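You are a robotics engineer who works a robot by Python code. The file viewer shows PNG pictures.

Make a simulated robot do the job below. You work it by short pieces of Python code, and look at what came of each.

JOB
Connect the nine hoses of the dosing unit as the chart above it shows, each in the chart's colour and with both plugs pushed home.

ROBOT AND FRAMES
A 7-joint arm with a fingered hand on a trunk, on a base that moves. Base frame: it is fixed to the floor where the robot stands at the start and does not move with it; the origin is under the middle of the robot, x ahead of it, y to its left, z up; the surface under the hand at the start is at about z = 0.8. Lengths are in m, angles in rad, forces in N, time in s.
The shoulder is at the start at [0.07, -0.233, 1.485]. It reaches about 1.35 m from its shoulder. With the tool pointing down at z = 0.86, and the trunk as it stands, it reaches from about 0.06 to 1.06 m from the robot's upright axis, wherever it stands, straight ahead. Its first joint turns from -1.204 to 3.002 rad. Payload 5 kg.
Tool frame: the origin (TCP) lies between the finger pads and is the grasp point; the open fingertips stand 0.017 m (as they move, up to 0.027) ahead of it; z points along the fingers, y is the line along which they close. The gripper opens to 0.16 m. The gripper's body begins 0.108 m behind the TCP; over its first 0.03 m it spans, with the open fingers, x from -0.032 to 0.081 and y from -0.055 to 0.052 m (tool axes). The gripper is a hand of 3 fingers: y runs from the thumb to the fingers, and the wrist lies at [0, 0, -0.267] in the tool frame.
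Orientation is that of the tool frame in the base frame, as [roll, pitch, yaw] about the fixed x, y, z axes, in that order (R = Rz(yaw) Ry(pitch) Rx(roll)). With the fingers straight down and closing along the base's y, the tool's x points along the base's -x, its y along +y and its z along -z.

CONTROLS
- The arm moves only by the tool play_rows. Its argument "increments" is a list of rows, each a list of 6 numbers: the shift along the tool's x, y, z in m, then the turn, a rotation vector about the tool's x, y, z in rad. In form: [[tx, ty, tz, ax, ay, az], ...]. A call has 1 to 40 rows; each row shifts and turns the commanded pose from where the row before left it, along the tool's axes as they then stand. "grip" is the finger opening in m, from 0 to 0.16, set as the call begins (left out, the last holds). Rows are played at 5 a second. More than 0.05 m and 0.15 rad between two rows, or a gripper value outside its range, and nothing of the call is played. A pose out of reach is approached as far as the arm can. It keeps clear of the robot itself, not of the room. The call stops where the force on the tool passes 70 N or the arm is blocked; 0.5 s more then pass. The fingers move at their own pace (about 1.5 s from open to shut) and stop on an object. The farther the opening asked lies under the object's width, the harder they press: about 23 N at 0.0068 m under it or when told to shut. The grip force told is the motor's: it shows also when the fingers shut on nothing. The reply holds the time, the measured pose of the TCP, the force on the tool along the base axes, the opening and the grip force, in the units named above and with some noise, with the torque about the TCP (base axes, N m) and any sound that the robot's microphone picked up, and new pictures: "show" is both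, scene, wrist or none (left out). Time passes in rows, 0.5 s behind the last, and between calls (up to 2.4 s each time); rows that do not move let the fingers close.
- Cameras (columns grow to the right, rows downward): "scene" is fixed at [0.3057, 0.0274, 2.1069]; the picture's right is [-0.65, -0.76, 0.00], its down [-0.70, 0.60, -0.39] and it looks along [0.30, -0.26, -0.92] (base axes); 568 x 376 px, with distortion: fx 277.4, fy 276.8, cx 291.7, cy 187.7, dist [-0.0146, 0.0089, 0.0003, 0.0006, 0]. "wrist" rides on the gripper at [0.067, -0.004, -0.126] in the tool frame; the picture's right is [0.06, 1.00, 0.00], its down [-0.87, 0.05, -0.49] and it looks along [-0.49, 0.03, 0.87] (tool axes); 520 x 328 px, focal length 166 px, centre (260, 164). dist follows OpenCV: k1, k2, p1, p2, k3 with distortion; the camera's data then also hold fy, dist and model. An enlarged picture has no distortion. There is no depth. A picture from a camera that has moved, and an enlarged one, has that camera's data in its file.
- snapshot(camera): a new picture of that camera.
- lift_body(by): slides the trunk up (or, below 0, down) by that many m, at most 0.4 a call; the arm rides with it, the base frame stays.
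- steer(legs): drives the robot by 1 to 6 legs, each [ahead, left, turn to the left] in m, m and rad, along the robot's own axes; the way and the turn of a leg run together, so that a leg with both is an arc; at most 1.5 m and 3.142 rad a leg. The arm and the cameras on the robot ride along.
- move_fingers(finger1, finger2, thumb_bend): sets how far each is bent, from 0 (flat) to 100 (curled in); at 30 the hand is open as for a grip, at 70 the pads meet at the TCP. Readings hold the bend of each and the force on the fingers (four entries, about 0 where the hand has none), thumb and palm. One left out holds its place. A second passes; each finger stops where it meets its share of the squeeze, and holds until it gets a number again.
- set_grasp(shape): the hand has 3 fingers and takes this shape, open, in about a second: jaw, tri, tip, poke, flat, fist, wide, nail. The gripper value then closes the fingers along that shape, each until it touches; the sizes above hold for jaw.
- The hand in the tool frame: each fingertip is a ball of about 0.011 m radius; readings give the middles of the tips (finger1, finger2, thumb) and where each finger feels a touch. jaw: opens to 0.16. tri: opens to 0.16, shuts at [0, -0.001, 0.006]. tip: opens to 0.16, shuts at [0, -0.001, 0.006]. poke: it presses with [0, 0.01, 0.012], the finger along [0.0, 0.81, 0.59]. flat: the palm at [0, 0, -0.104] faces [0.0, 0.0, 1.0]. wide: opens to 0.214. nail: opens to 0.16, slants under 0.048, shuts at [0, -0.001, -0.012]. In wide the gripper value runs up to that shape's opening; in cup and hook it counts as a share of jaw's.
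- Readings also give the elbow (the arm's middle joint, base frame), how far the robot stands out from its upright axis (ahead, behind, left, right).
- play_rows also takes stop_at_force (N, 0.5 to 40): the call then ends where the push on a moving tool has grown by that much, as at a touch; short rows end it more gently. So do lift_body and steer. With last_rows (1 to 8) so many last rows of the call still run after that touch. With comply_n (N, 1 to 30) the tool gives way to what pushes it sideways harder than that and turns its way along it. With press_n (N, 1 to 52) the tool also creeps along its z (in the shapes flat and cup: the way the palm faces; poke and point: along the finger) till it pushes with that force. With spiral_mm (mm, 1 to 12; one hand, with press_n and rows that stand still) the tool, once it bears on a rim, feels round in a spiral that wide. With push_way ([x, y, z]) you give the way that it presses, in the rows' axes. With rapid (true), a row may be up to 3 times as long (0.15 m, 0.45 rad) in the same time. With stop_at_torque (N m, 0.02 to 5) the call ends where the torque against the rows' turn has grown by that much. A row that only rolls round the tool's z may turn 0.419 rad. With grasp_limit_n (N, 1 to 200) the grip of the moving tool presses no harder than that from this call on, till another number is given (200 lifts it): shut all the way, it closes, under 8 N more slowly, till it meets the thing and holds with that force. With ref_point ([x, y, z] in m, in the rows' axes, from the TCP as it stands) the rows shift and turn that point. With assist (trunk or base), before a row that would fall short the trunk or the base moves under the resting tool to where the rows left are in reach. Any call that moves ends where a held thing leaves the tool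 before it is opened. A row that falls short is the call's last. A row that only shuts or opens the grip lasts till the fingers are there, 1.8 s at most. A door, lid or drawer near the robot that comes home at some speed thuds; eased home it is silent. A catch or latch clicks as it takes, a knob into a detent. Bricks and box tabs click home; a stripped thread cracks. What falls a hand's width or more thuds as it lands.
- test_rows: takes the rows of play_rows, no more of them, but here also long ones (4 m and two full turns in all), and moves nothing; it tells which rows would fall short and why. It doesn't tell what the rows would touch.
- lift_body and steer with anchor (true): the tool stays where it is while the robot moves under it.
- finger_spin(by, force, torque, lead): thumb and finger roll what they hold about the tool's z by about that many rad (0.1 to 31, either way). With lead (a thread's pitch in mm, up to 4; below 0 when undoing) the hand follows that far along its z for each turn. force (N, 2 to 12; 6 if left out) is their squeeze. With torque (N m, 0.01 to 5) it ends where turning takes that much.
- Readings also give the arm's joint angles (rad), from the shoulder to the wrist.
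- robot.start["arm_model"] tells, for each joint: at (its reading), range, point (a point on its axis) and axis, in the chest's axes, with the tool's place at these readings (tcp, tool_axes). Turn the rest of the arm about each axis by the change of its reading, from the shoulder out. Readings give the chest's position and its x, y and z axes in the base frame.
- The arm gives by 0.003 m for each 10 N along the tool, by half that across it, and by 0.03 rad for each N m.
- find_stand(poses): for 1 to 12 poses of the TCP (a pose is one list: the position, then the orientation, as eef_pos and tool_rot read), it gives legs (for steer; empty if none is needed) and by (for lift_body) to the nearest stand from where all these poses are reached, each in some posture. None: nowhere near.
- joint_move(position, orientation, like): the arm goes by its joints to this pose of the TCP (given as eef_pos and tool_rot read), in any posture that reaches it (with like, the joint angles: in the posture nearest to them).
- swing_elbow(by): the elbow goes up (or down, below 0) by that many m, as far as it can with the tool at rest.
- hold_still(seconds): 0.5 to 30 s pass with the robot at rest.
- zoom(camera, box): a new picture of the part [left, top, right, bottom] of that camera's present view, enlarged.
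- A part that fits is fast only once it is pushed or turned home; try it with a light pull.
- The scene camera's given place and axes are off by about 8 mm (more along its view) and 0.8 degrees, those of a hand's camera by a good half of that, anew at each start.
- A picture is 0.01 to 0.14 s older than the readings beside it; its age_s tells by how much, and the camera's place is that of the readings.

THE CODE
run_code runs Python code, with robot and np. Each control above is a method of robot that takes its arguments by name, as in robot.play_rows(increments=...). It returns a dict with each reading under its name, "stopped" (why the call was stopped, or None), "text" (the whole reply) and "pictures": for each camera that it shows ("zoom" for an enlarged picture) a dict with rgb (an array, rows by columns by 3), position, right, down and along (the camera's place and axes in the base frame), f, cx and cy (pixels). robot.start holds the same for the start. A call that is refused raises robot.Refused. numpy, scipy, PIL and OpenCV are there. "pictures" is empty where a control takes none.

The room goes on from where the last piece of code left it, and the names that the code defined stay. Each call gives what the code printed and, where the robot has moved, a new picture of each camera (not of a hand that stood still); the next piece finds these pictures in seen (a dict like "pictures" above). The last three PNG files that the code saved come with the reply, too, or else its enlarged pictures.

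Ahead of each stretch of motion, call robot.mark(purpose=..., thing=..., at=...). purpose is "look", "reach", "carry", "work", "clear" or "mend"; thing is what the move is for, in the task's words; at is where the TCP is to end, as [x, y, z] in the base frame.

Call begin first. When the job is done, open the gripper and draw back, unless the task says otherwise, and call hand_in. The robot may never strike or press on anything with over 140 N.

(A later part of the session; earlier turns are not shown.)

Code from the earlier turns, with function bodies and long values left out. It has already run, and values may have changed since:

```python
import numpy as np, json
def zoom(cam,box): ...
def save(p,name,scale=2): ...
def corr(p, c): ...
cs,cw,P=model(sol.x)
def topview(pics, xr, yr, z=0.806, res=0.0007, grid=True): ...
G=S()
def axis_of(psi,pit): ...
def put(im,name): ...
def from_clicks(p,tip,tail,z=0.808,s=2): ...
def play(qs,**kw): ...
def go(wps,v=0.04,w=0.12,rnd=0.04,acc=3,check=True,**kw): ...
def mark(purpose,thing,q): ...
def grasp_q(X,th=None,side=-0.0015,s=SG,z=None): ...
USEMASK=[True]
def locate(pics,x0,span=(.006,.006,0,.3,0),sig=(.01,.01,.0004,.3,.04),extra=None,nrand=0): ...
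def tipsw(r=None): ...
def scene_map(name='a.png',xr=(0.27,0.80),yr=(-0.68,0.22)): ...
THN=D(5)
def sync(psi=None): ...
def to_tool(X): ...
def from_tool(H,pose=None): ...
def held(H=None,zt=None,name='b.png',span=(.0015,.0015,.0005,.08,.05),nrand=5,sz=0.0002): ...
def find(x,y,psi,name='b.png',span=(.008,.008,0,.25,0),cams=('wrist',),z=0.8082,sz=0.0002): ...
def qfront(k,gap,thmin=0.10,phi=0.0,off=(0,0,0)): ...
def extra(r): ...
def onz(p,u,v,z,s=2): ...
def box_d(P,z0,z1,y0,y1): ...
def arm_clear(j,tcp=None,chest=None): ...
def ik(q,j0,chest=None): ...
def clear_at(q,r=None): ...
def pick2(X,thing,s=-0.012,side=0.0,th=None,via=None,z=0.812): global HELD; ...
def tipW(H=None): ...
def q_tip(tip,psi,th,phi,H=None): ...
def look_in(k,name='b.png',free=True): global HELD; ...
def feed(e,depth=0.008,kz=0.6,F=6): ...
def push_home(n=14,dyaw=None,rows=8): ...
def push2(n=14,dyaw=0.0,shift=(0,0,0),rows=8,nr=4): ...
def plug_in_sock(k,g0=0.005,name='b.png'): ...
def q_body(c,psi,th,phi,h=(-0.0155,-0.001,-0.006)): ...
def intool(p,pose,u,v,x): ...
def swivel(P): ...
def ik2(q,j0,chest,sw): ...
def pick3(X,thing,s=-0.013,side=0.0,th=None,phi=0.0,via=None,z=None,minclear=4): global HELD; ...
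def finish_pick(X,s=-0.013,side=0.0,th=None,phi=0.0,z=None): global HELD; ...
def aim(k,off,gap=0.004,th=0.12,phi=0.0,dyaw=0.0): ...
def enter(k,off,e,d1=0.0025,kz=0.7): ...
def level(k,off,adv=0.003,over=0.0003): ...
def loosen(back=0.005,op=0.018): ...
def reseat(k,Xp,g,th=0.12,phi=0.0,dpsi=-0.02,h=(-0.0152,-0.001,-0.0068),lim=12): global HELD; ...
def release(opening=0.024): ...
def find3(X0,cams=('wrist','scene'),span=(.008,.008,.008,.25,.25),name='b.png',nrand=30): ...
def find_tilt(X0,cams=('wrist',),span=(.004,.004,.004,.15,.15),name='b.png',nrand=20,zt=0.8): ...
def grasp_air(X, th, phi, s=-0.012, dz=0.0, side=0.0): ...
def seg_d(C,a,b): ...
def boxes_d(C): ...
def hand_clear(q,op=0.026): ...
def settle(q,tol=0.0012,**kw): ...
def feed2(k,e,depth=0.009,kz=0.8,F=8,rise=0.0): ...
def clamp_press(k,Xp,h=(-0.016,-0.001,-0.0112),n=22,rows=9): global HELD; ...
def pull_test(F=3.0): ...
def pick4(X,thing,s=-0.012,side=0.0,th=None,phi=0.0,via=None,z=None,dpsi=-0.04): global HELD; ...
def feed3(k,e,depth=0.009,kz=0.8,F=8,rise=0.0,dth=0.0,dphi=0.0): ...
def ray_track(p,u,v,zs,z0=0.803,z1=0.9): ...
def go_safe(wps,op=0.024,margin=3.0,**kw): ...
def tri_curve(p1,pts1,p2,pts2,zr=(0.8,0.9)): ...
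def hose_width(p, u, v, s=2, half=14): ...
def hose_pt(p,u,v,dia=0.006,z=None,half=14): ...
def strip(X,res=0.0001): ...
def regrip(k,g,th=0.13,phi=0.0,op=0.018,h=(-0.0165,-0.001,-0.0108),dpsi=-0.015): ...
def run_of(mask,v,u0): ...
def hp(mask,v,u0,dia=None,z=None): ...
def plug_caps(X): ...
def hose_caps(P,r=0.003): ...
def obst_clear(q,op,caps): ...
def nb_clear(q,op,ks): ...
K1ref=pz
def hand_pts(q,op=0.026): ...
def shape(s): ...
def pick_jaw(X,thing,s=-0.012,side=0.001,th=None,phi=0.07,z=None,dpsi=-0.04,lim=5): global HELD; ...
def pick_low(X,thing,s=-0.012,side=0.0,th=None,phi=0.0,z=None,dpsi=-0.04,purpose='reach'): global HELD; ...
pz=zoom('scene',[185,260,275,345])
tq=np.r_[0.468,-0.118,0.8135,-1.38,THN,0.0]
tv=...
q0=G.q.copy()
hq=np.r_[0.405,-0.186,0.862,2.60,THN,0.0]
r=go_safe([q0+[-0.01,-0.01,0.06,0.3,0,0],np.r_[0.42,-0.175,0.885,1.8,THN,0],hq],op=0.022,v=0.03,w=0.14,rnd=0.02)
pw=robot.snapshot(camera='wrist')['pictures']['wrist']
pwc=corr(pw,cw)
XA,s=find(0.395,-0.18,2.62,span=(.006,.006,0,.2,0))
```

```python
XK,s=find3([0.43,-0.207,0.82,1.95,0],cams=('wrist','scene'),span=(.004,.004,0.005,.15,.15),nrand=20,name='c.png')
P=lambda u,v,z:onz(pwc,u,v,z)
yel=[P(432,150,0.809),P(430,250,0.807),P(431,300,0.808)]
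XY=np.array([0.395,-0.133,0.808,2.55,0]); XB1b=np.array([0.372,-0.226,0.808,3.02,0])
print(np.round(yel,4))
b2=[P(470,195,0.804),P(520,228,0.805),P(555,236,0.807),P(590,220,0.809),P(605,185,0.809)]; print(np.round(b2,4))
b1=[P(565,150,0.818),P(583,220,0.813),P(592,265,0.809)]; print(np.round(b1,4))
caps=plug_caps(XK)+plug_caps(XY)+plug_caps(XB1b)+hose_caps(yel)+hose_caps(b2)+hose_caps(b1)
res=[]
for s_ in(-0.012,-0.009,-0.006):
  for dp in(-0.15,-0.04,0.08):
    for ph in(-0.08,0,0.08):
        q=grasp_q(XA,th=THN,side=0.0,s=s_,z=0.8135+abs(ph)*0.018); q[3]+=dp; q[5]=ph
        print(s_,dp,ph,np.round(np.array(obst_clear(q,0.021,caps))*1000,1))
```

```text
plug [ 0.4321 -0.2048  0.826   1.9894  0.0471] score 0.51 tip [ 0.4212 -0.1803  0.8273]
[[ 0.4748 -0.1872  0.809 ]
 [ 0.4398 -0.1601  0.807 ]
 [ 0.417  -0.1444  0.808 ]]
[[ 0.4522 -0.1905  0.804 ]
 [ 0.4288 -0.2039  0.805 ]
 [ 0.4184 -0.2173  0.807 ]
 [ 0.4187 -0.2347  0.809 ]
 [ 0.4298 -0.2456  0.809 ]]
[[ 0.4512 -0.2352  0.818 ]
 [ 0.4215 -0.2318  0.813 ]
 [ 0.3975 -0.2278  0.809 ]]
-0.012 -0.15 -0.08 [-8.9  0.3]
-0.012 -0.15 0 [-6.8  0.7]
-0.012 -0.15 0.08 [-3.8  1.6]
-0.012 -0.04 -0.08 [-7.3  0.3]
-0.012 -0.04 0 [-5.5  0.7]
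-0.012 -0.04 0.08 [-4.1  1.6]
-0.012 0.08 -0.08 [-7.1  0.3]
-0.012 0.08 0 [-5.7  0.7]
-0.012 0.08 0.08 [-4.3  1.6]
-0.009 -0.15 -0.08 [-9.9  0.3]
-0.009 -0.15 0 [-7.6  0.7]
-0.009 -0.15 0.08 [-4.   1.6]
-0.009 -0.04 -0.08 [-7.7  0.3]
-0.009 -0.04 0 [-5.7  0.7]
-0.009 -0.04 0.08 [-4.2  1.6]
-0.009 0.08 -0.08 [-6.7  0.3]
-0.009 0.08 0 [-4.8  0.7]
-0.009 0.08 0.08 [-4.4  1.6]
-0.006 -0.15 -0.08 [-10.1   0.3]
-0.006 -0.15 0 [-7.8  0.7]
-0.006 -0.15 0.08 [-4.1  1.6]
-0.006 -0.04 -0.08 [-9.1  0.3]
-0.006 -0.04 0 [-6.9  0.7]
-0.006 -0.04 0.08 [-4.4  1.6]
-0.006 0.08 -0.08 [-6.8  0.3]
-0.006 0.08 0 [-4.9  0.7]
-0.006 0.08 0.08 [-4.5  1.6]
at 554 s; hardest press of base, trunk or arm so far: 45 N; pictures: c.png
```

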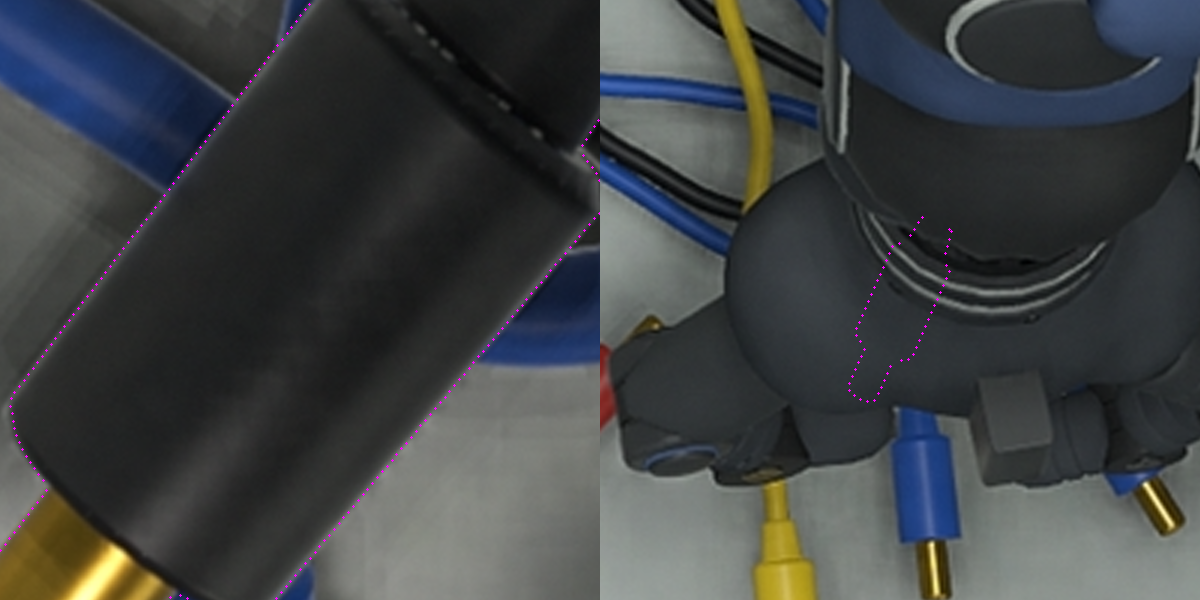

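```python
def fit_old(p,X0,span=(.004,.004,0,.15,0)):
    USEMASK[0]=False
    try: X,s=locate([p],np.array(X0,float),span=span,sig=(.01,.01,.0002,.3,.02),nrand=12)
    finally: USEMASK[0]=True
    print(X.round(4),round(s,2)); return X
pk=corr(K1ref,cs)
XA0=fit_old(pk,[0.395,-0.18,0.8082,2.55,0]); d=XA[:3]-XA0[:3]; print(d)
XY=fit_old(pk,[0.395,-0.133,0.8082,2.55,0]); XB1b=fit_old(pk,[0.372,-0.226,0.8082,3.02,0])
XY[:3]+=d; XB1b[:3]+=d
groups={'K3b':plug_caps(XK),'Ya':plug_caps(XY)+hose_caps(yel),'B1b':plug_caps(XB1b)+hose_caps(b1),'B2':hose_caps(b2)}
for s_ in(-0.016,-0.012,-0.006):
  for dp in(-0.2,-0.04,0.15):
    for ph in(0,0.08):
        q=grasp_q(XA,th=THN,side=0.0,s=s_,z=0.8135+abs(ph)*0.018); q[3]+=dp; q[5]=ph
        print(s_,dp,ph,{g:round(obst_clear(q,0.019,c)[0]*1000,1) for g,c in groups.items()})
```

```text
[ 0.3943 -0.1798  0.8082  2.5104 -0.001 ] 0.9
[0.0028 0.0014 0.    ]
[ 0.3943 -0.1329  0.8082  2.5267 -0.0002] 0.72
[ 0.3717 -0.226   0.8082  2.9628  0.    ] 0.88
-0.016 -0.2 0 {'K3b': np.float64(1.2), 'Ya': np.float64(-1.6), 'B1b': np.float64(-6.9), 'B2': np.float64(1.0)}
-0.016 -0.2 0.08 {'K3b': np.float64(1.4), 'Ya': np.float64(-3.0), 'B1b': np.float64(-2.3), 'B2': np.float64(2.3)}
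-0.016 -0.04 0 {'K3b': np.float64(2.2), 'Ya': np.float64(-2.1), 'B1b': np.float64(-5.9), 'B2': np.float64(-2.8)}
-0.016 -0.04 0.08 {'K3b': np.float64(2.3), 'Ya': np.float64(-3.6), 'B1b': np.float64(-2.2), 'B2': np.float64(-1.1)}
-0.016 0.15 0 {'K3b': np.float64(3.7), 'Ya': np.float64(-2.3), 'B1b': np.float64(-7.0), 'B2': np.float64(-6.5)}
-0.016 0.15 0.08 {'K3b': np.float64(3.2), 'Ya': np.float64(-3.8), 'B1b': np.float64(-2.9), 'B2': np.float64(-4.1)}
-0.012 -0.2 0 {'K3b': np.float64(2.1), 'Ya': np.float64(-1.8), 'B1b': np.float64(-8.0), 'B2': np.float64(4.6)}
-0.012 -0.2 0.08 {'K3b': np.float64(2.3), 'Ya': np.float64(-3.2), 'B1b': np.float64(-3.3), 'B2': np.float64(5.7)}
-0.012 -0.04 0 {'K3b': np.float64(3.8), 'Ya': np.float64(-2.3), 'B1b': np.float64(-5.9), 'B2': np.float64(0.8)}
-0.012 -0.04 0.08 {'K3b': np.float64(3.9), 'Ya': np.float64(-3.7), 'B1b': np.float64(-1.9), 'B2': np.float64(2.1)}
-0.012 0.15 0 {'K3b': np.float64(5.9), 'Ya': np.float64(-2.5), 'B1b': np.float64(-5.6), 'B2': np.float64(-3.1)}
-0.012 0.15 0.08 {'K3b': np.float64(5.1), 'Ya': np.float64(-3.9), 'B1b': np.float64(-1.7), 'B2': np.float64(-1.4)}
-0.006 -0.2 0 {'K3b': np.float64(5.0), 'Ya': np.float64(-2.0), 'B1b': np.float64(-8.0), 'B2': np.float64(10.3)}
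-0.006 -0.2 0.08 {'K3b': np.float64(5.1), 'Ya': np.float64(-3.5), 'B1b': np.float64(-3.3), 'B2': np.float64(11.2)}
-0.006 -0.04 0 {'K3b': np.float64(7.3), 'Ya': np.float64(-2.6), 'B1b': np.float64(-7.7), 'B2': np.float64(6.4)}
-0.006 -0.04 0.08 {'K3b': np.float64(7.4), 'Ya': np.float64(-4.0), 'B1b': np.float64(-2.7), 'B2': np.float64(7.4)}
-0.006 0.15 0 {'K3b': np.float64(9.3), 'Ya': np.float64(-3.4), 'B1b': np.float64(-4.9), 'B2': np.float64(2.4)}
-0.006 0.15 0.08 {'K3b': np.float64(8.0), 'Ya': np.float64(-4.6), 'B1b': np.float64(-0.4), 'B2': np.float64(3.7)}
at 554 s; hardest press of base, trunk or arm so far: 45 N; pictures: none, as the robot has not moved
```

```python
r=robot.play_rows(increments=[[0]*6],grip=0.0185); G.last=r
pick_low(XA,'blue hose',s=-0.0105,side=0.0,dpsi=0.0,phi=0.06)
```

```text
t 555.6 pos [0.4017, -0.1834, 0.8164] F [0.1, 0.0, 0.3] open 0.0194 ff 0.1 stop None j [1.415, 0.866, -2.166, 1.759, -0.953, -0.145, -1.662]
   pinch [ 0.403  -0.1834  0.8283  2.5153  0.0902  0.0633] off mm [-2.6  1.1  0.2] rot mrad [-1.   4.3  0.2]
t 557.0 pos [0.4031, -0.1857, 0.8069] F [-0.5, 0.2, 2.2] open 0.0193 ff 0.0 stop stopped in row 4: the force on the tool changed by as much as was asked; the commanded pose now lies on the row's line, as far along as the tool got j [1.401, 0.866, -2.164, 1.749, -0.937, -0.157, -1.674]
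   pinch [ 0.4043 -0.1857  0.8188  2.5182  0.0821  0.0564] off mm [0. 0. 0.] rot mrad [0. 0. 0.]
before closing [-10.   -1.5   1.2]
  F [1.5, 1.3, 2.5] forces [2.6, 2.9, 4.2] ff 4.8 tips [[0.0147, 0.0111, -0.012], [-0.0146, 0.0142, -0.0108], [-0.0003, -0.0179, -0.0128]] 
  world [[0.4097, -0.2032, 0.8184], [0.3842, -0.1885, 0.8197], [0.4147, -0.171, 0.8188]] touch [[0.3959, -0.2278, 0.8153], [0.3888, -0.1842, 0.8107], [0.4085, -0.1774, 0.8099]] t 558.2
held [ 0.3947 -0.1772  0.8079  2.4973 -0.0935] score 0.86 in tool mm [-12.6  -0.9   1.9] [-0.985 -0.025  0.173]
at 559 s; hardest press of base, trunk or arm so far: 45 N; pictures: scene, wrist, b.png
```

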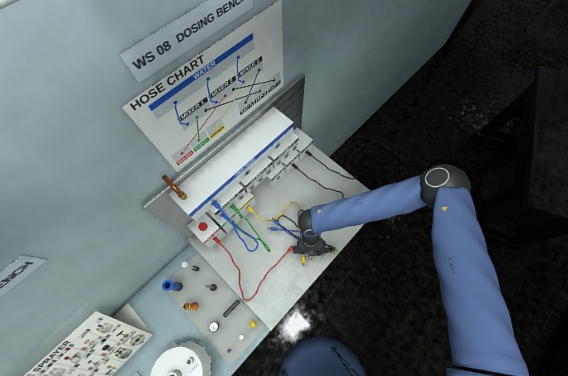

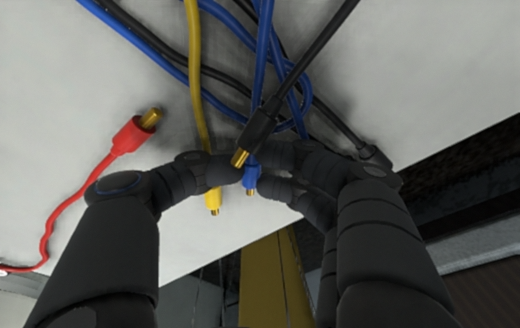

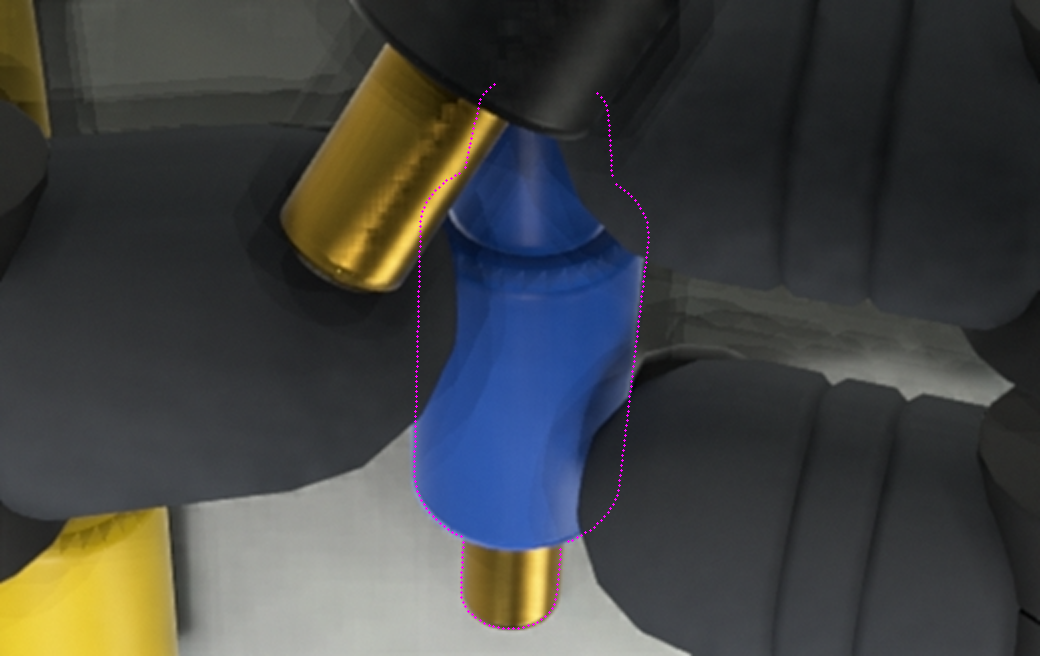

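```python
mark('carry','blue hose',[0.375,-0.075,0.8135,2.0,THN,0])
sync(); q0=G.q.copy(); a=axis_of(q0[3],0)
r=go([q0+np.r_[a*0.003+[0,0,0.005],0,0,0],q0+np.r_[a*0.016+[0,0,0.012],-0.03,0,0]],v=0.005,acc=2,rnd=0.003,check=False); extra(r); tipsw()
HELD,sc=held(sz=0.001)
```

```text
t 560.1 pos [0.3888, -0.1765, 0.8187] F [1.0, -0.8, -0.4] open 0.0061 ff 5.6 stop None j [1.407, 0.88, -2.155, 1.796, -0.953, -0.173, -1.62]
   pinch [ 0.39   -0.1766  0.8306  2.4873  0.0851  0.0554] off mm [-2.7 -0.5 -2.1] rot mrad [2.9 1.9 0.4]
  F [1.0, -0.8, -0.4] forces [1.6, 3.6, 5.1] ff 5.6 tips [[0.0147, 0.0111, -0.012], [-0.0146, 0.0142, -0.0108], [-0.0003, -0.0179, -0.0128]] 
  world [[0.3948, -0.1944, 0.83], [0.3698, -0.1789, 0.8315], [0.4007, -0.1622, 0.8305]] touch [[0.3941, -0.1863, 0.8214], [0.3749, -0.1749, 0.8218], [0.3931, -0.169, 0.8217]] t 560.1
held [ 0.3821 -0.17    0.8191  2.482  -0.07  ] score 0.87 in tool mm [-11.5  -1.    1.2] [-0.988 -0.01   0.155]
at 561 s; hardest press of base, trunk or arm so far: 45 N; pictures: scene, wrist, b.png
```

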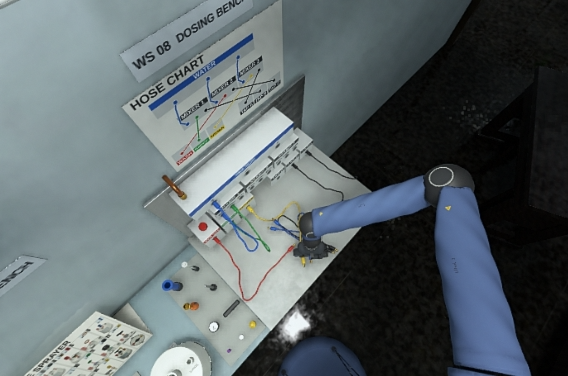

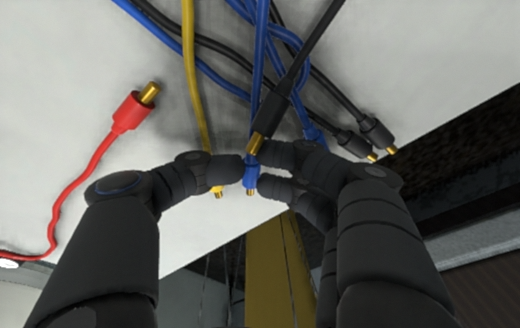

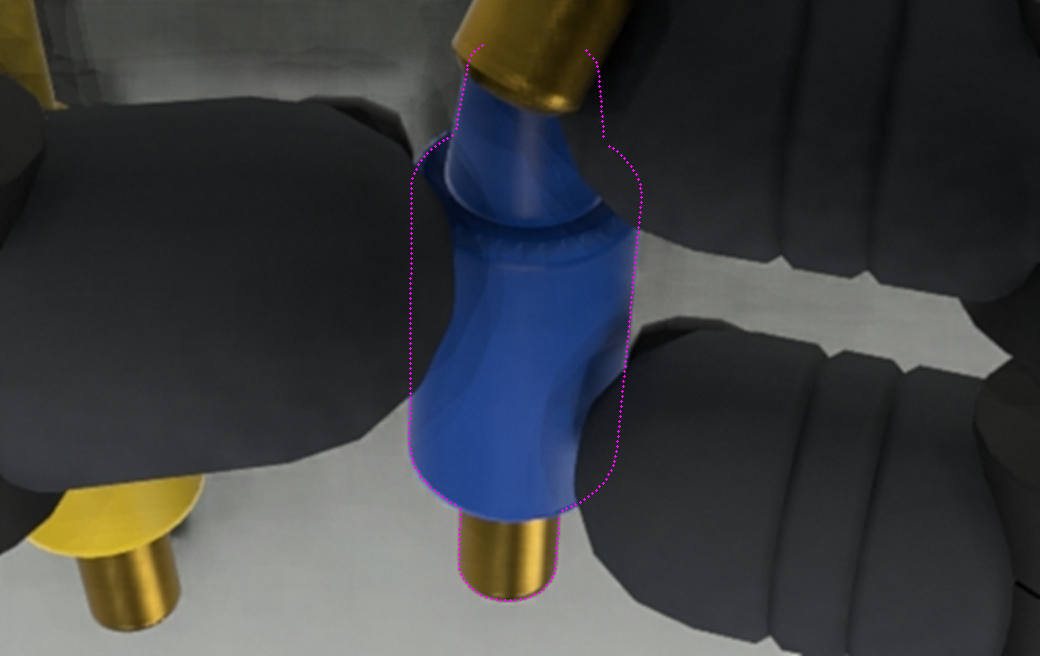

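```python
tv=scene_map('a.png',xr=(0.27,0.70),yr=(-0.55,0.05))
pw=robot.snapshot(camera='wrist')['pictures']['wrist']; save(pw,'c.png',2); pwc=corr(pw,cw)
P=lambda u,v,z:onz(pwc,u,v,z)
print(P(622,262,0.808),P(610,235,0.81),P(700,283,0.808),P(750,262,0.808),P(440,385,0.808))
```

```text
[ 0.3818 -0.2298  0.808 ] [ 0.3959 -0.2304  0.81  ] [ 0.3532 -0.2539  0.808 ] [ 0.3506 -0.2744  0.808 ] [ 0.3735 -0.1245  0.808 ]
at 561 s; hardest press of base, trunk or arm so far: 45 N; pictures: a.png, c.png
```

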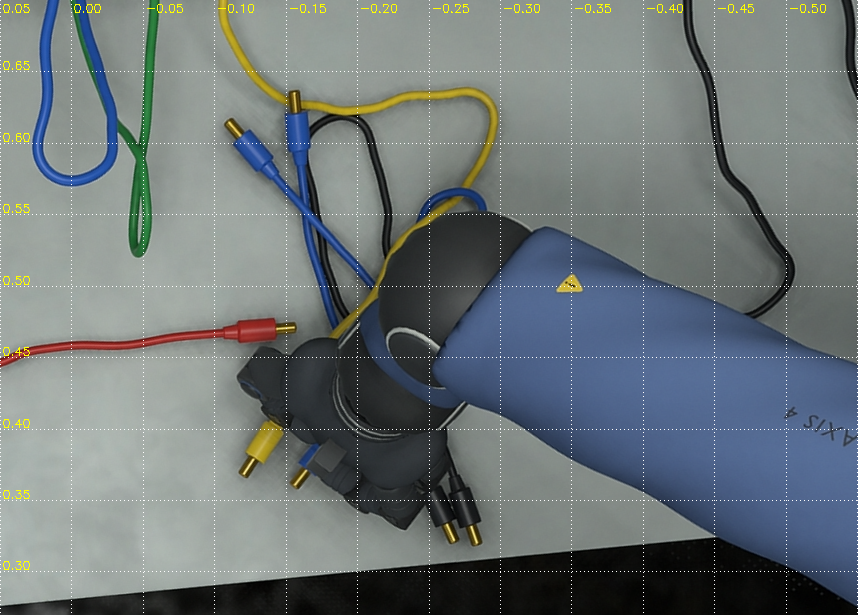

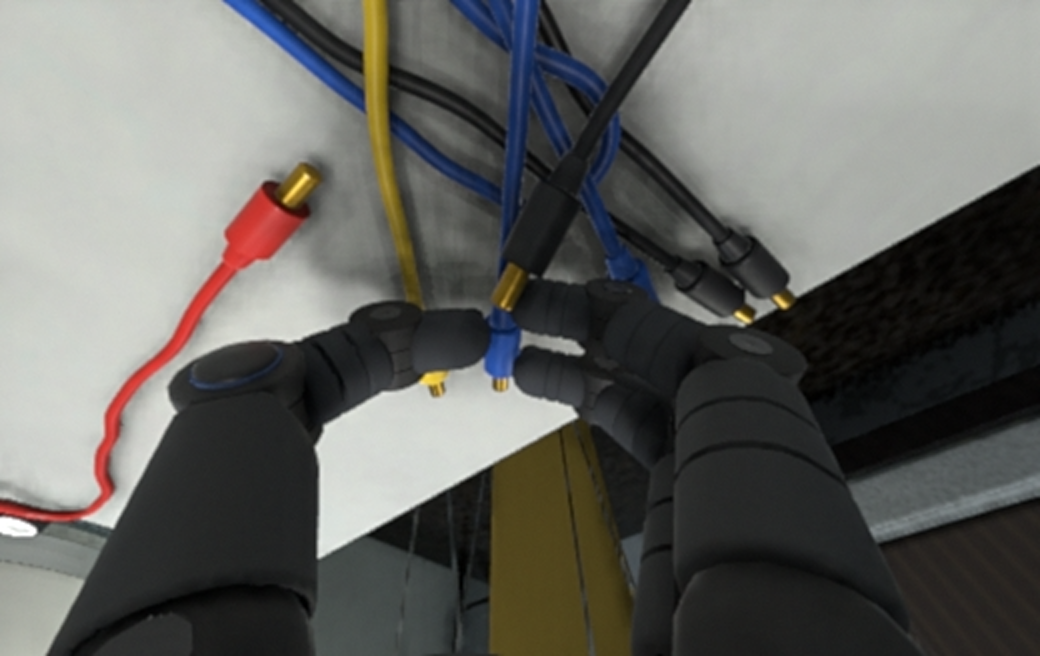

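```python
sync(); q0=G.q.copy()
tq=np.r_[0.380,-0.070,0.8205,2.25,THN,0.04]
mark('carry','blue hose',tq)
r=go([np.r_[0.378,-0.16,0.842,2.45,THN,0.05],np.r_[0.377,-0.095,0.842,2.3,THN,0.05],tq+[0,0,0.008,0,0,0],tq],v=0.014,w=0.08,acc=2,rnd=0.012,check=False); extra(r); tipsw()
tv=scene_map('a.png',xr=(0.27,0.70),yr=(-0.55,0.05))
```

```text
t 563.0 pos [0.3772, -0.0665, 0.8066] F [0.2, -1.0, 1.4] open 0.0061 ff 5.0 stop None j [1.337, 0.768, -2.084, 1.843, -0.958, -0.243, -1.237]
   pinch [ 0.3782 -0.067   0.8185  2.2499  0.0891  0.0374] off mm [-1.8  3.  -2. ] rot mrad [ 3.  -0.9 -0.1]
  F [0.2, -1.0, 1.4] forces [1.6, 3.9, 5.2] ff 5.0 tips [[0.0147, 0.0111, -0.012], [-0.0146, 0.0142, -0.0108], [-0.0003, -0.0179, -0.0128]] 
  world [[0.3787, -0.0854, 0.8177], [0.358, -0.0646, 0.8192], [0.392, -0.0556, 0.8187]] touch [[0.3817, -0.0768, 0.8106], [0.3646, -0.0612, 0.8093], [0.3815, -0.0594, 0.8105]] t 563.0
at 563 s; hardest press of base, trunk or arm so far: 45 N; pictures: scene, wrist, a.png
```

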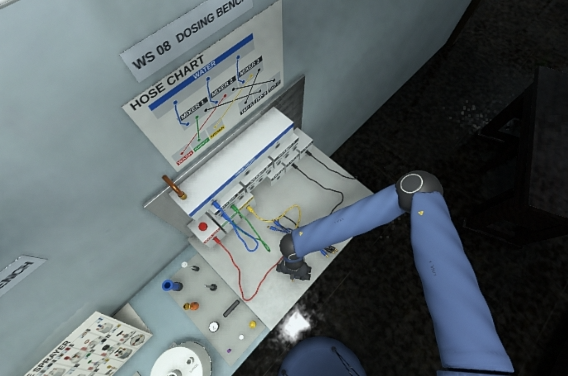

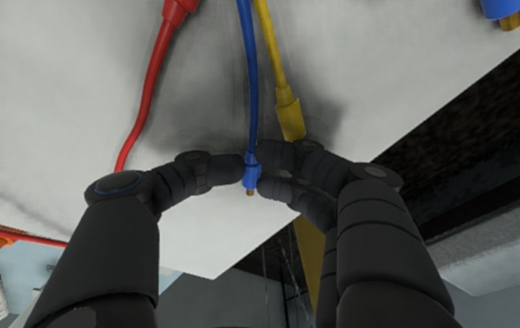

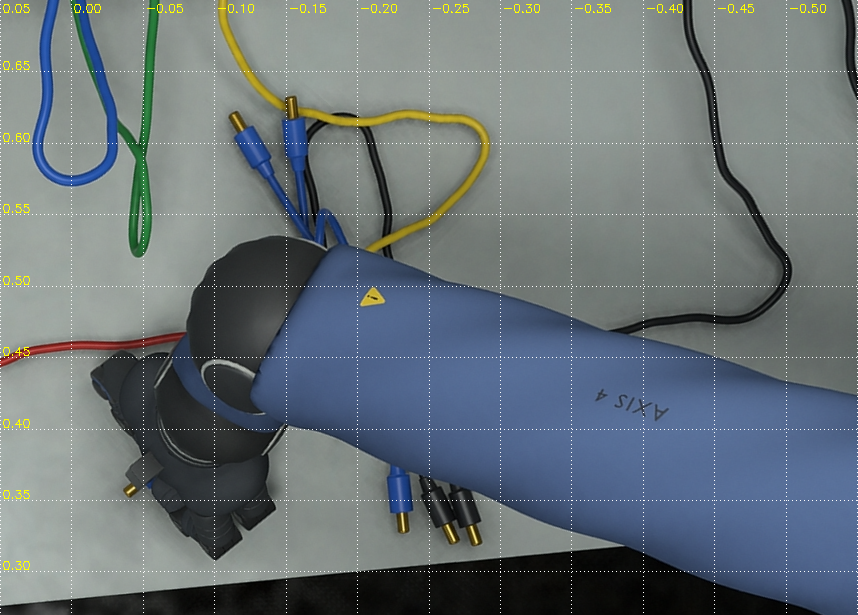

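```python
pw=robot.snapshot(camera='wrist')['pictures']['wrist']; pwc=corr(pw,cw)
X0=from_clicks(pwc,(299,150),(281,88),z=0.808,s=1); print(X0)
XY,s=find(X0[0],X0[1],X0[3],name='c.png',span=(.005,.005,0,.15,0))
HELD,sc=held(sz=0.001); XA=from_tool(HELD); XA[2]=0.8082
caps=plug_caps(XY)
for dy in(0,0.01,0.02):
 for dp in(-0.2,-0.04,0.15):
    for ph in(0,0.08,0.14):
        q=grasp_q(XA+[0.5*dy,dy,0,0,0],th=THN,side=0.0,s=-0.012,z=0.8135+abs(ph)*0.018); q[3]+=dp; q[5]=ph
        print(dy,dp,ph,round(obst_clear(q,0.016,caps)[0]*1000,1),end=' | ')
 print()
```

```text
[ 0.3823 -0.1117  0.808   2.683   0.    ]
plug [ 0.3822 -0.1122  0.8084  2.6684  0.0314] score 0.77
held [ 0.3726 -0.0579  0.8082  2.2466 -0.0607] score 0.82 in tool mm [-11.   -1.1   0.5] [-0.989 -0.006  0.148]
0 -0.2 0 -6.2 | 0 -0.2 0.08 -3.2 | 0 -0.2 0.14 -0.6 | 0 -0.04 0 -7.0 | 0 -0.04 0.08 -3.4 | 0 -0.04 0.14 -1.3 | 0 0.15 0 -8.3 | 0 0.15 0.08 -5.6 | 0 0.15 0.14 -3.3 | 
0.01 -0.2 0 0.1 | 0.01 -0.2 0.08 3.6 | 0.01 -0.2 0.14 6.0 | 0.01 -0.04 0 -3.5 | 0.01 -0.04 0.08 1.2 | 0.01 -0.04 0.14 4.8 | 0.01 0.15 0 -4.5 | 0.01 0.15 0.08 -0.5 | 0.01 0.15 0.14 2.6 | 
0.02 -0.2 0 6.5 | 0.02 -0.2 0.08 9.6 | 0.02 -0.2 0.14 12.3 | 0.02 -0.04 0 3.2 | 0.02 -0.04 0.08 6.9 | 0.02 -0.04 0.14 10.0 | 0.02 0.15 0 1.1 | 0.02 0.15 0.08 4.6 | 0.02 0.15 0.14 7.5 |
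at 563 s; hardest press of base, trunk or arm so far: 45 N; pictures: c.png, b.png
```

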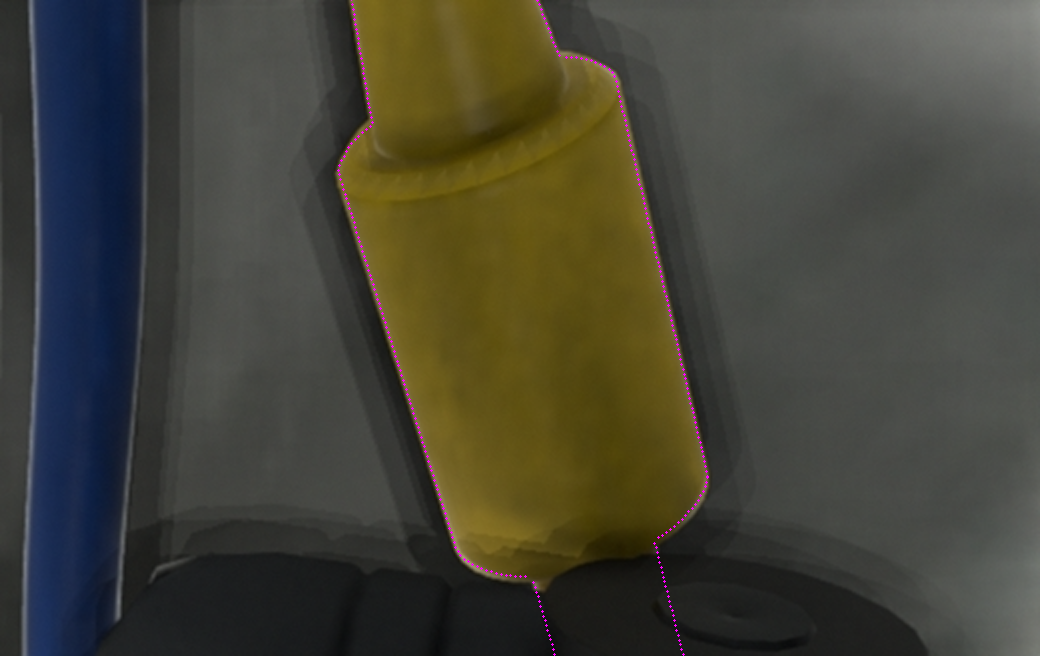

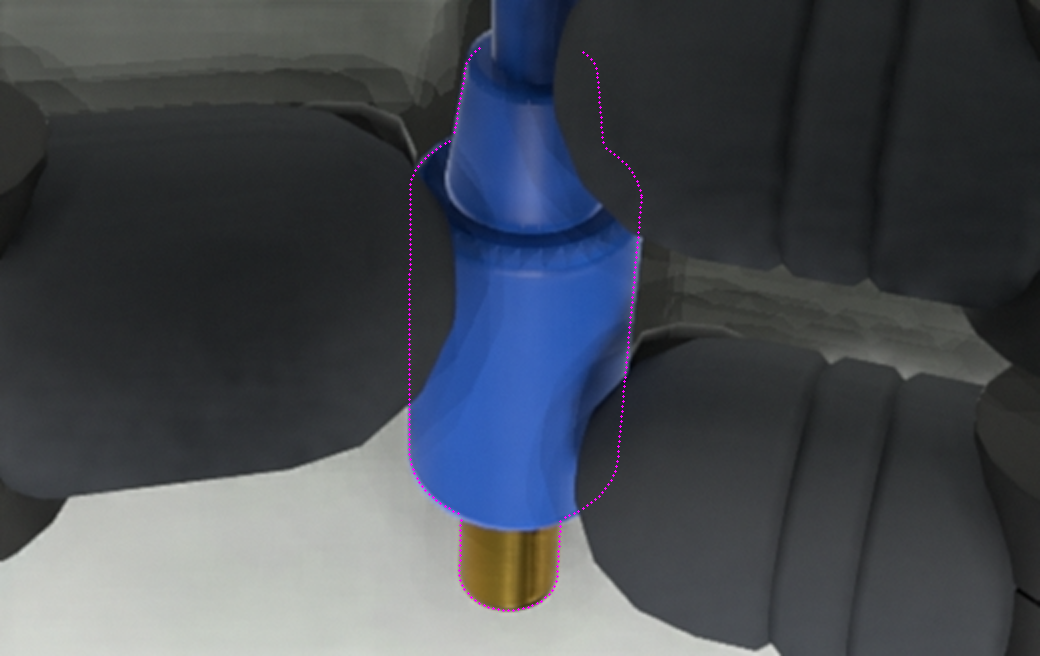

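```python
sync(); q0=G.q.copy(); q1=q0+[0.016,0.016,0,-0.05,0,0.01]
r=go([q0+[0.003,0.003,0.004,0,0,0],q1+[0,0,0.003,0,0,0],q1],v=0.009,acc=2,rnd=0.003,check=False); extra(r)
r=robot.play_rows(increments=[[0]*6]*2,grip=0.018); G.last=r; sync()
X0=from_tool(HELD)
XA,s=find(X0[0],X0[1],X0[3],span=(.004,.004,0,.2,0)); print(to_tool(XA))
```

```text
t 564.2 pos [0.3943, -0.0528, 0.808] F [0.1, 0.0, 0.0] open 0.006 ff 5.1 stop None j [1.337, 0.726, -2.075, 1.805, -0.974, -0.225, -1.173]
   pinch [ 0.3954 -0.0533  0.8199  2.1976  0.0831  0.0484] off mm [-0.3 -1.6  0.2] rot mrad [-4.2 -1.8 -2.3]
plug [ 0.3927 -0.052   0.8082  2.387  -0.0106] score 0.81
(array([-0.0022,  0.0027,  0.0004]), array([-0.9778,  0.1856,  0.0977]))
at 566 s; hardest press of base, trunk or arm so far: 45 N; pictures: scene, wrist, b.png
```

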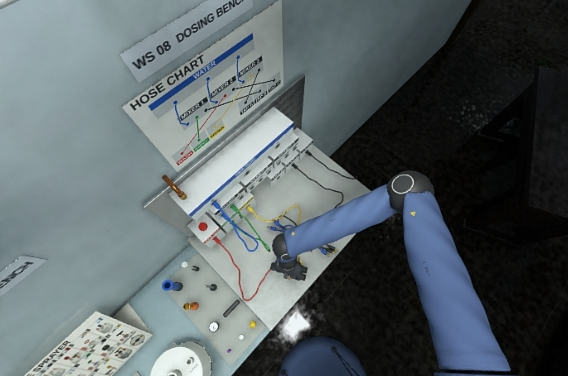

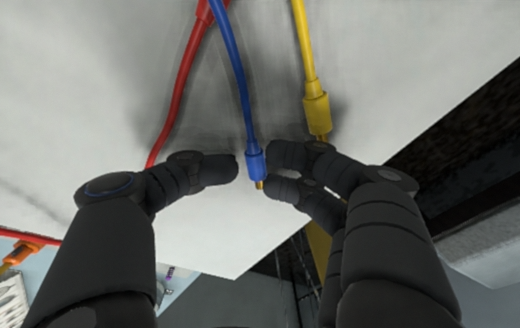

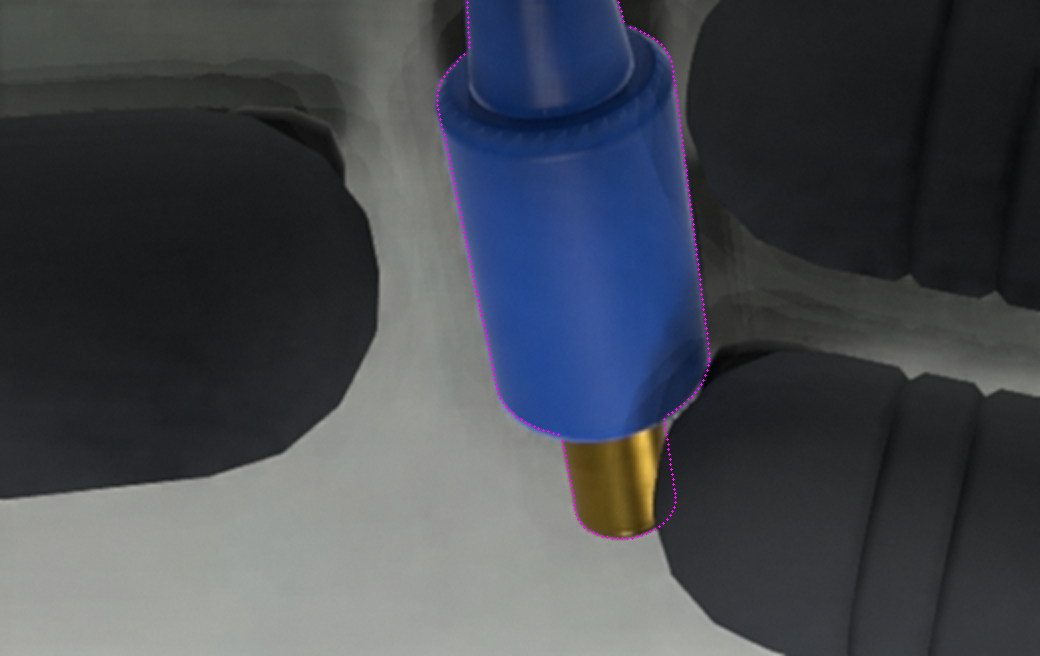

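```python
q=grasp_q(XA,th=THN,side=0.0,s=-0.012,z=0.8145); q[3]+=-0.14; q[5]=0.08; print(obst_clear(q,0.018,plug_caps(XY)))
pick_low(XA,'blue hose',s=-0.012,side=0.0,dpsi=-0.14,phi=0.08)
```

```text
(np.float64(-0.001937491113700937), np.float64(0.0013217914266473452))
t 567.2 pos [0.3985, -0.059, 0.8027] F [-0.1, 0.5, 0.6] open 0.018 ff 0.0 stop stopped in row 4: the force on the tool changed by as much as was asked; the commanded pose now lies on the row's line, as far along as the tool got j [1.339, 0.707, -2.08, 1.765, -0.998, -0.185, -1.22]
   pinch [ 0.3999 -0.0592  0.8146  2.239   0.0873  0.0843] off mm [0. 0. 0.] rot mrad [0. 0. 0.]
before closing [-11.    1.3  -3. ]
  F [-1.0, -0.4, 2.7] forces [1.6, 2.4, 4.1] ff 4.8 tips [[0.0153, 0.0101, -0.0117], [-0.0151, 0.0169, -0.0116], [-0.0003, -0.0164, -0.0137]] 
  world [[0.4012, -0.077, 0.8109], [0.3773, -0.0574, 0.8142], [0.4126, -0.0484, 0.8122]] touch [[0.4065, -0.0711, 0.8079], [0.3831, -0.0509, 0.81], [0.4059, -0.0541, 0.808]] t 568.9
held [ 0.3944 -0.053   0.8088  2.3367  0.0208] score 0.95 in tool mm [-10.1   0.3  -5.3] [-0.992  0.095  0.077]
at 569 s; hardest press of base, trunk or arm so far: 45 N; pictures: scene, wrist, b.png
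```

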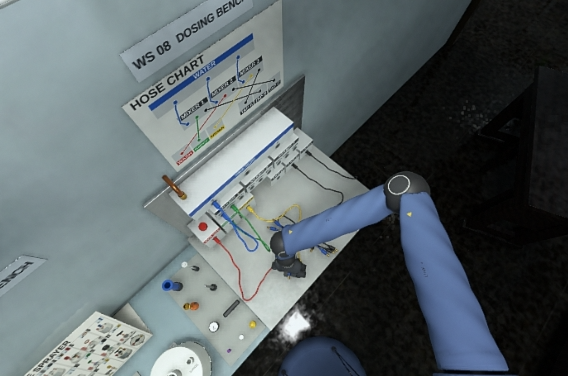

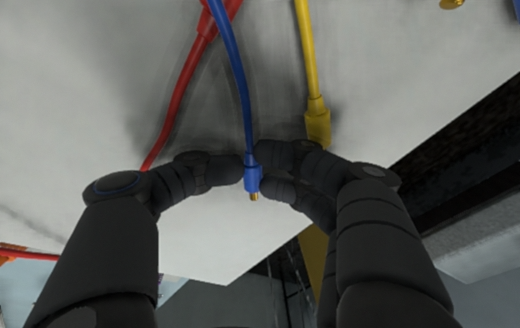

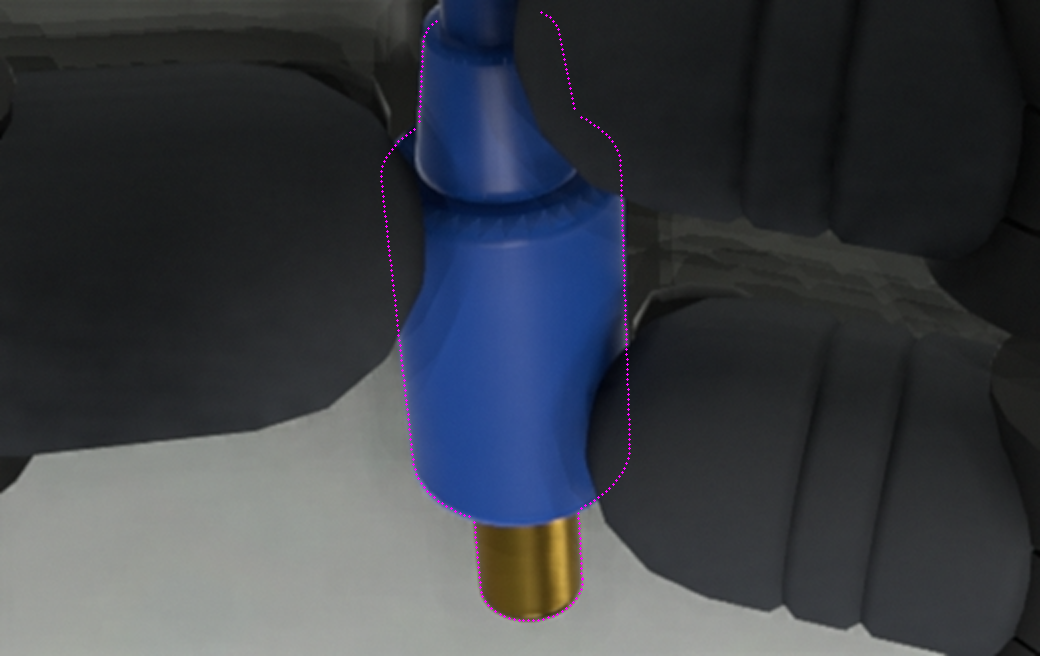

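```python
sync(); q0=G.q.copy()
mark('carry','blue hose',qfront('M2H',0.02,0.13,0.0))
r=go([q0+[0,0,0.012,0,0,0]],v=0.008,acc=2,grip=0.0,grasp_limit_n=13,check=False); extra(r); tipsw()
r=go([np.r_[0.405,-0.07,0.88,2.1,THN,0.04],np.r_[0.43,-0.12,1.00,1.45,THN,0.0]],v=0.025,w=0.1,rnd=0.03); extra(r); tipsw()
tv=scene_map('a.png',xr=(0.27,0.70),yr=(-0.55,0.05))
pw=robot.snapshot(camera='wrist')['pictures']['wrist']; save(pw,'c.png',2)
```

```text
t 570.0 pos [0.3993, -0.0597, 0.8128] F [0.6, -0.7, 0.6] open 0.0057 ff 13.2 stop None j [1.347, 0.716, -2.073, 1.78, -1.007, -0.185, -1.215]
   pinch [ 0.4008 -0.06    0.8247  2.2422  0.0923  0.0822] off mm [-0.8  0.9 -1.9] rot mrad [ 0.7  2.  -0.7]
  F [0.6, -0.7, 0.6] forces [4.4, 4.8, 10.5] ff 13.2 tips [[0.0153, 0.0101, -0.0117], [-0.0145, 0.0144, -0.0119], [0.0004, -0.0155, -0.0127]] 
  world [[0.4022, -0.0782, 0.8238], [0.3806, -0.0575, 0.8271], [0.4132, -0.0507, 0.8241]] touch [[0.4062, -0.072, 0.8202], [0.3828, -0.052, 0.8206], [0.4077, -0.0561, 0.8201]] t 570.0
t 572.6 pos [0.4267, -0.1181, 0.9863] F [0.2, 0.5, 0.1] open 0.005 ff 12.4 stop None j [1.504, 0.97, -1.918, 2.004, -1.138, -0.161, -0.466]
   pinch [ 0.4266 -0.1192  0.9982  1.45    0.092   0.0046] off mm [-3.4  0.9 -1.7] rot mrad [5.3 4.  0. ]
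  F [0.2, 0.5, 0.1] forces [4.0, 5.2, 10.5] ff 12.4 tips [[0.0151, 0.0101, -0.011], [-0.0145, 0.0144, -0.0119], [0.0004, -0.0155, -0.0127]] 
  world [[0.4148, -0.1328, 0.9959], [0.4141, -0.1031, 0.9995], [0.442, -0.1215, 0.9988]] touch [[0.4226, -0.1325, 0.9929], [0.42, -0.1019, 0.9946], [0.4341, -0.1201, 0.9931]] t 572.6
at 573 s; hardest press of base, trunk or arm so far: 45 N; pictures: scene, wrist, a.png, c.png
```

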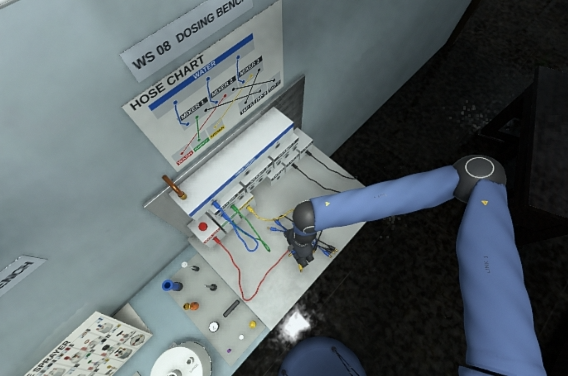

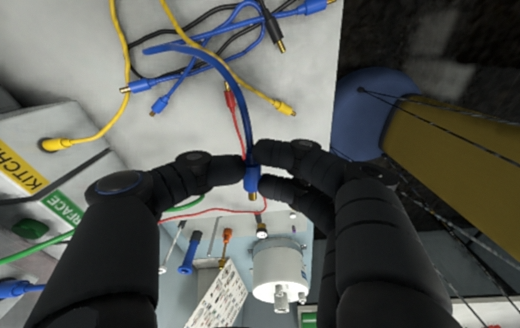

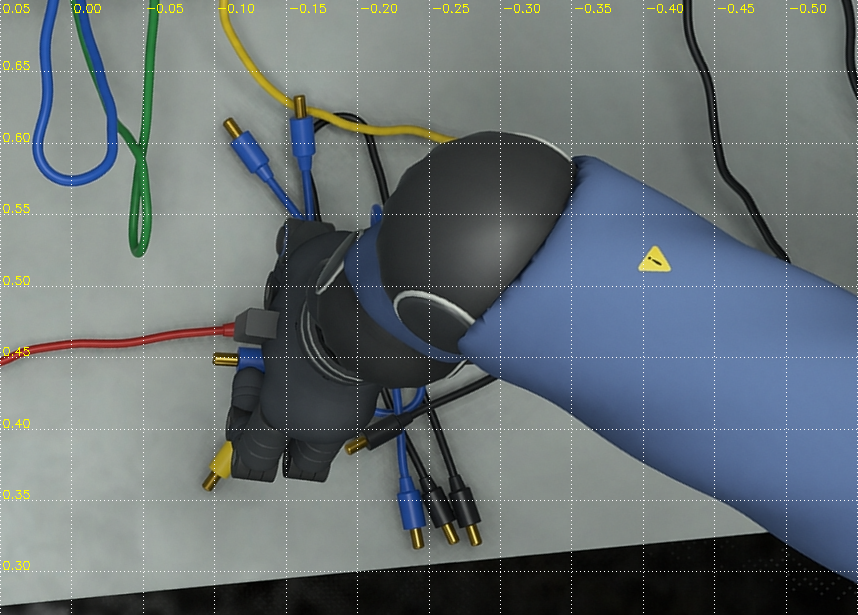

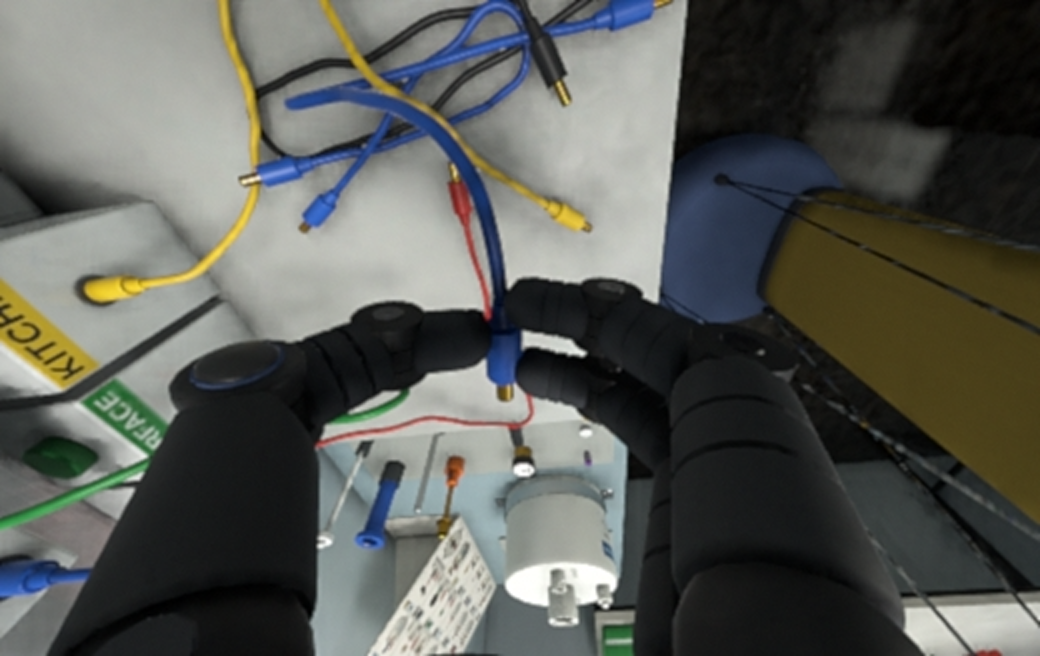

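```python
pz=zoom('wrist',[200,0,340,88]); save(pz,'c.png',2)
pz=zoom('wrist',[120,0,260,88]); save(pz,'b.png',2)
```

```text
at 573 s; hardest press of base, trunk or arm so far: 45 N; pictures: c.png, b.png
```

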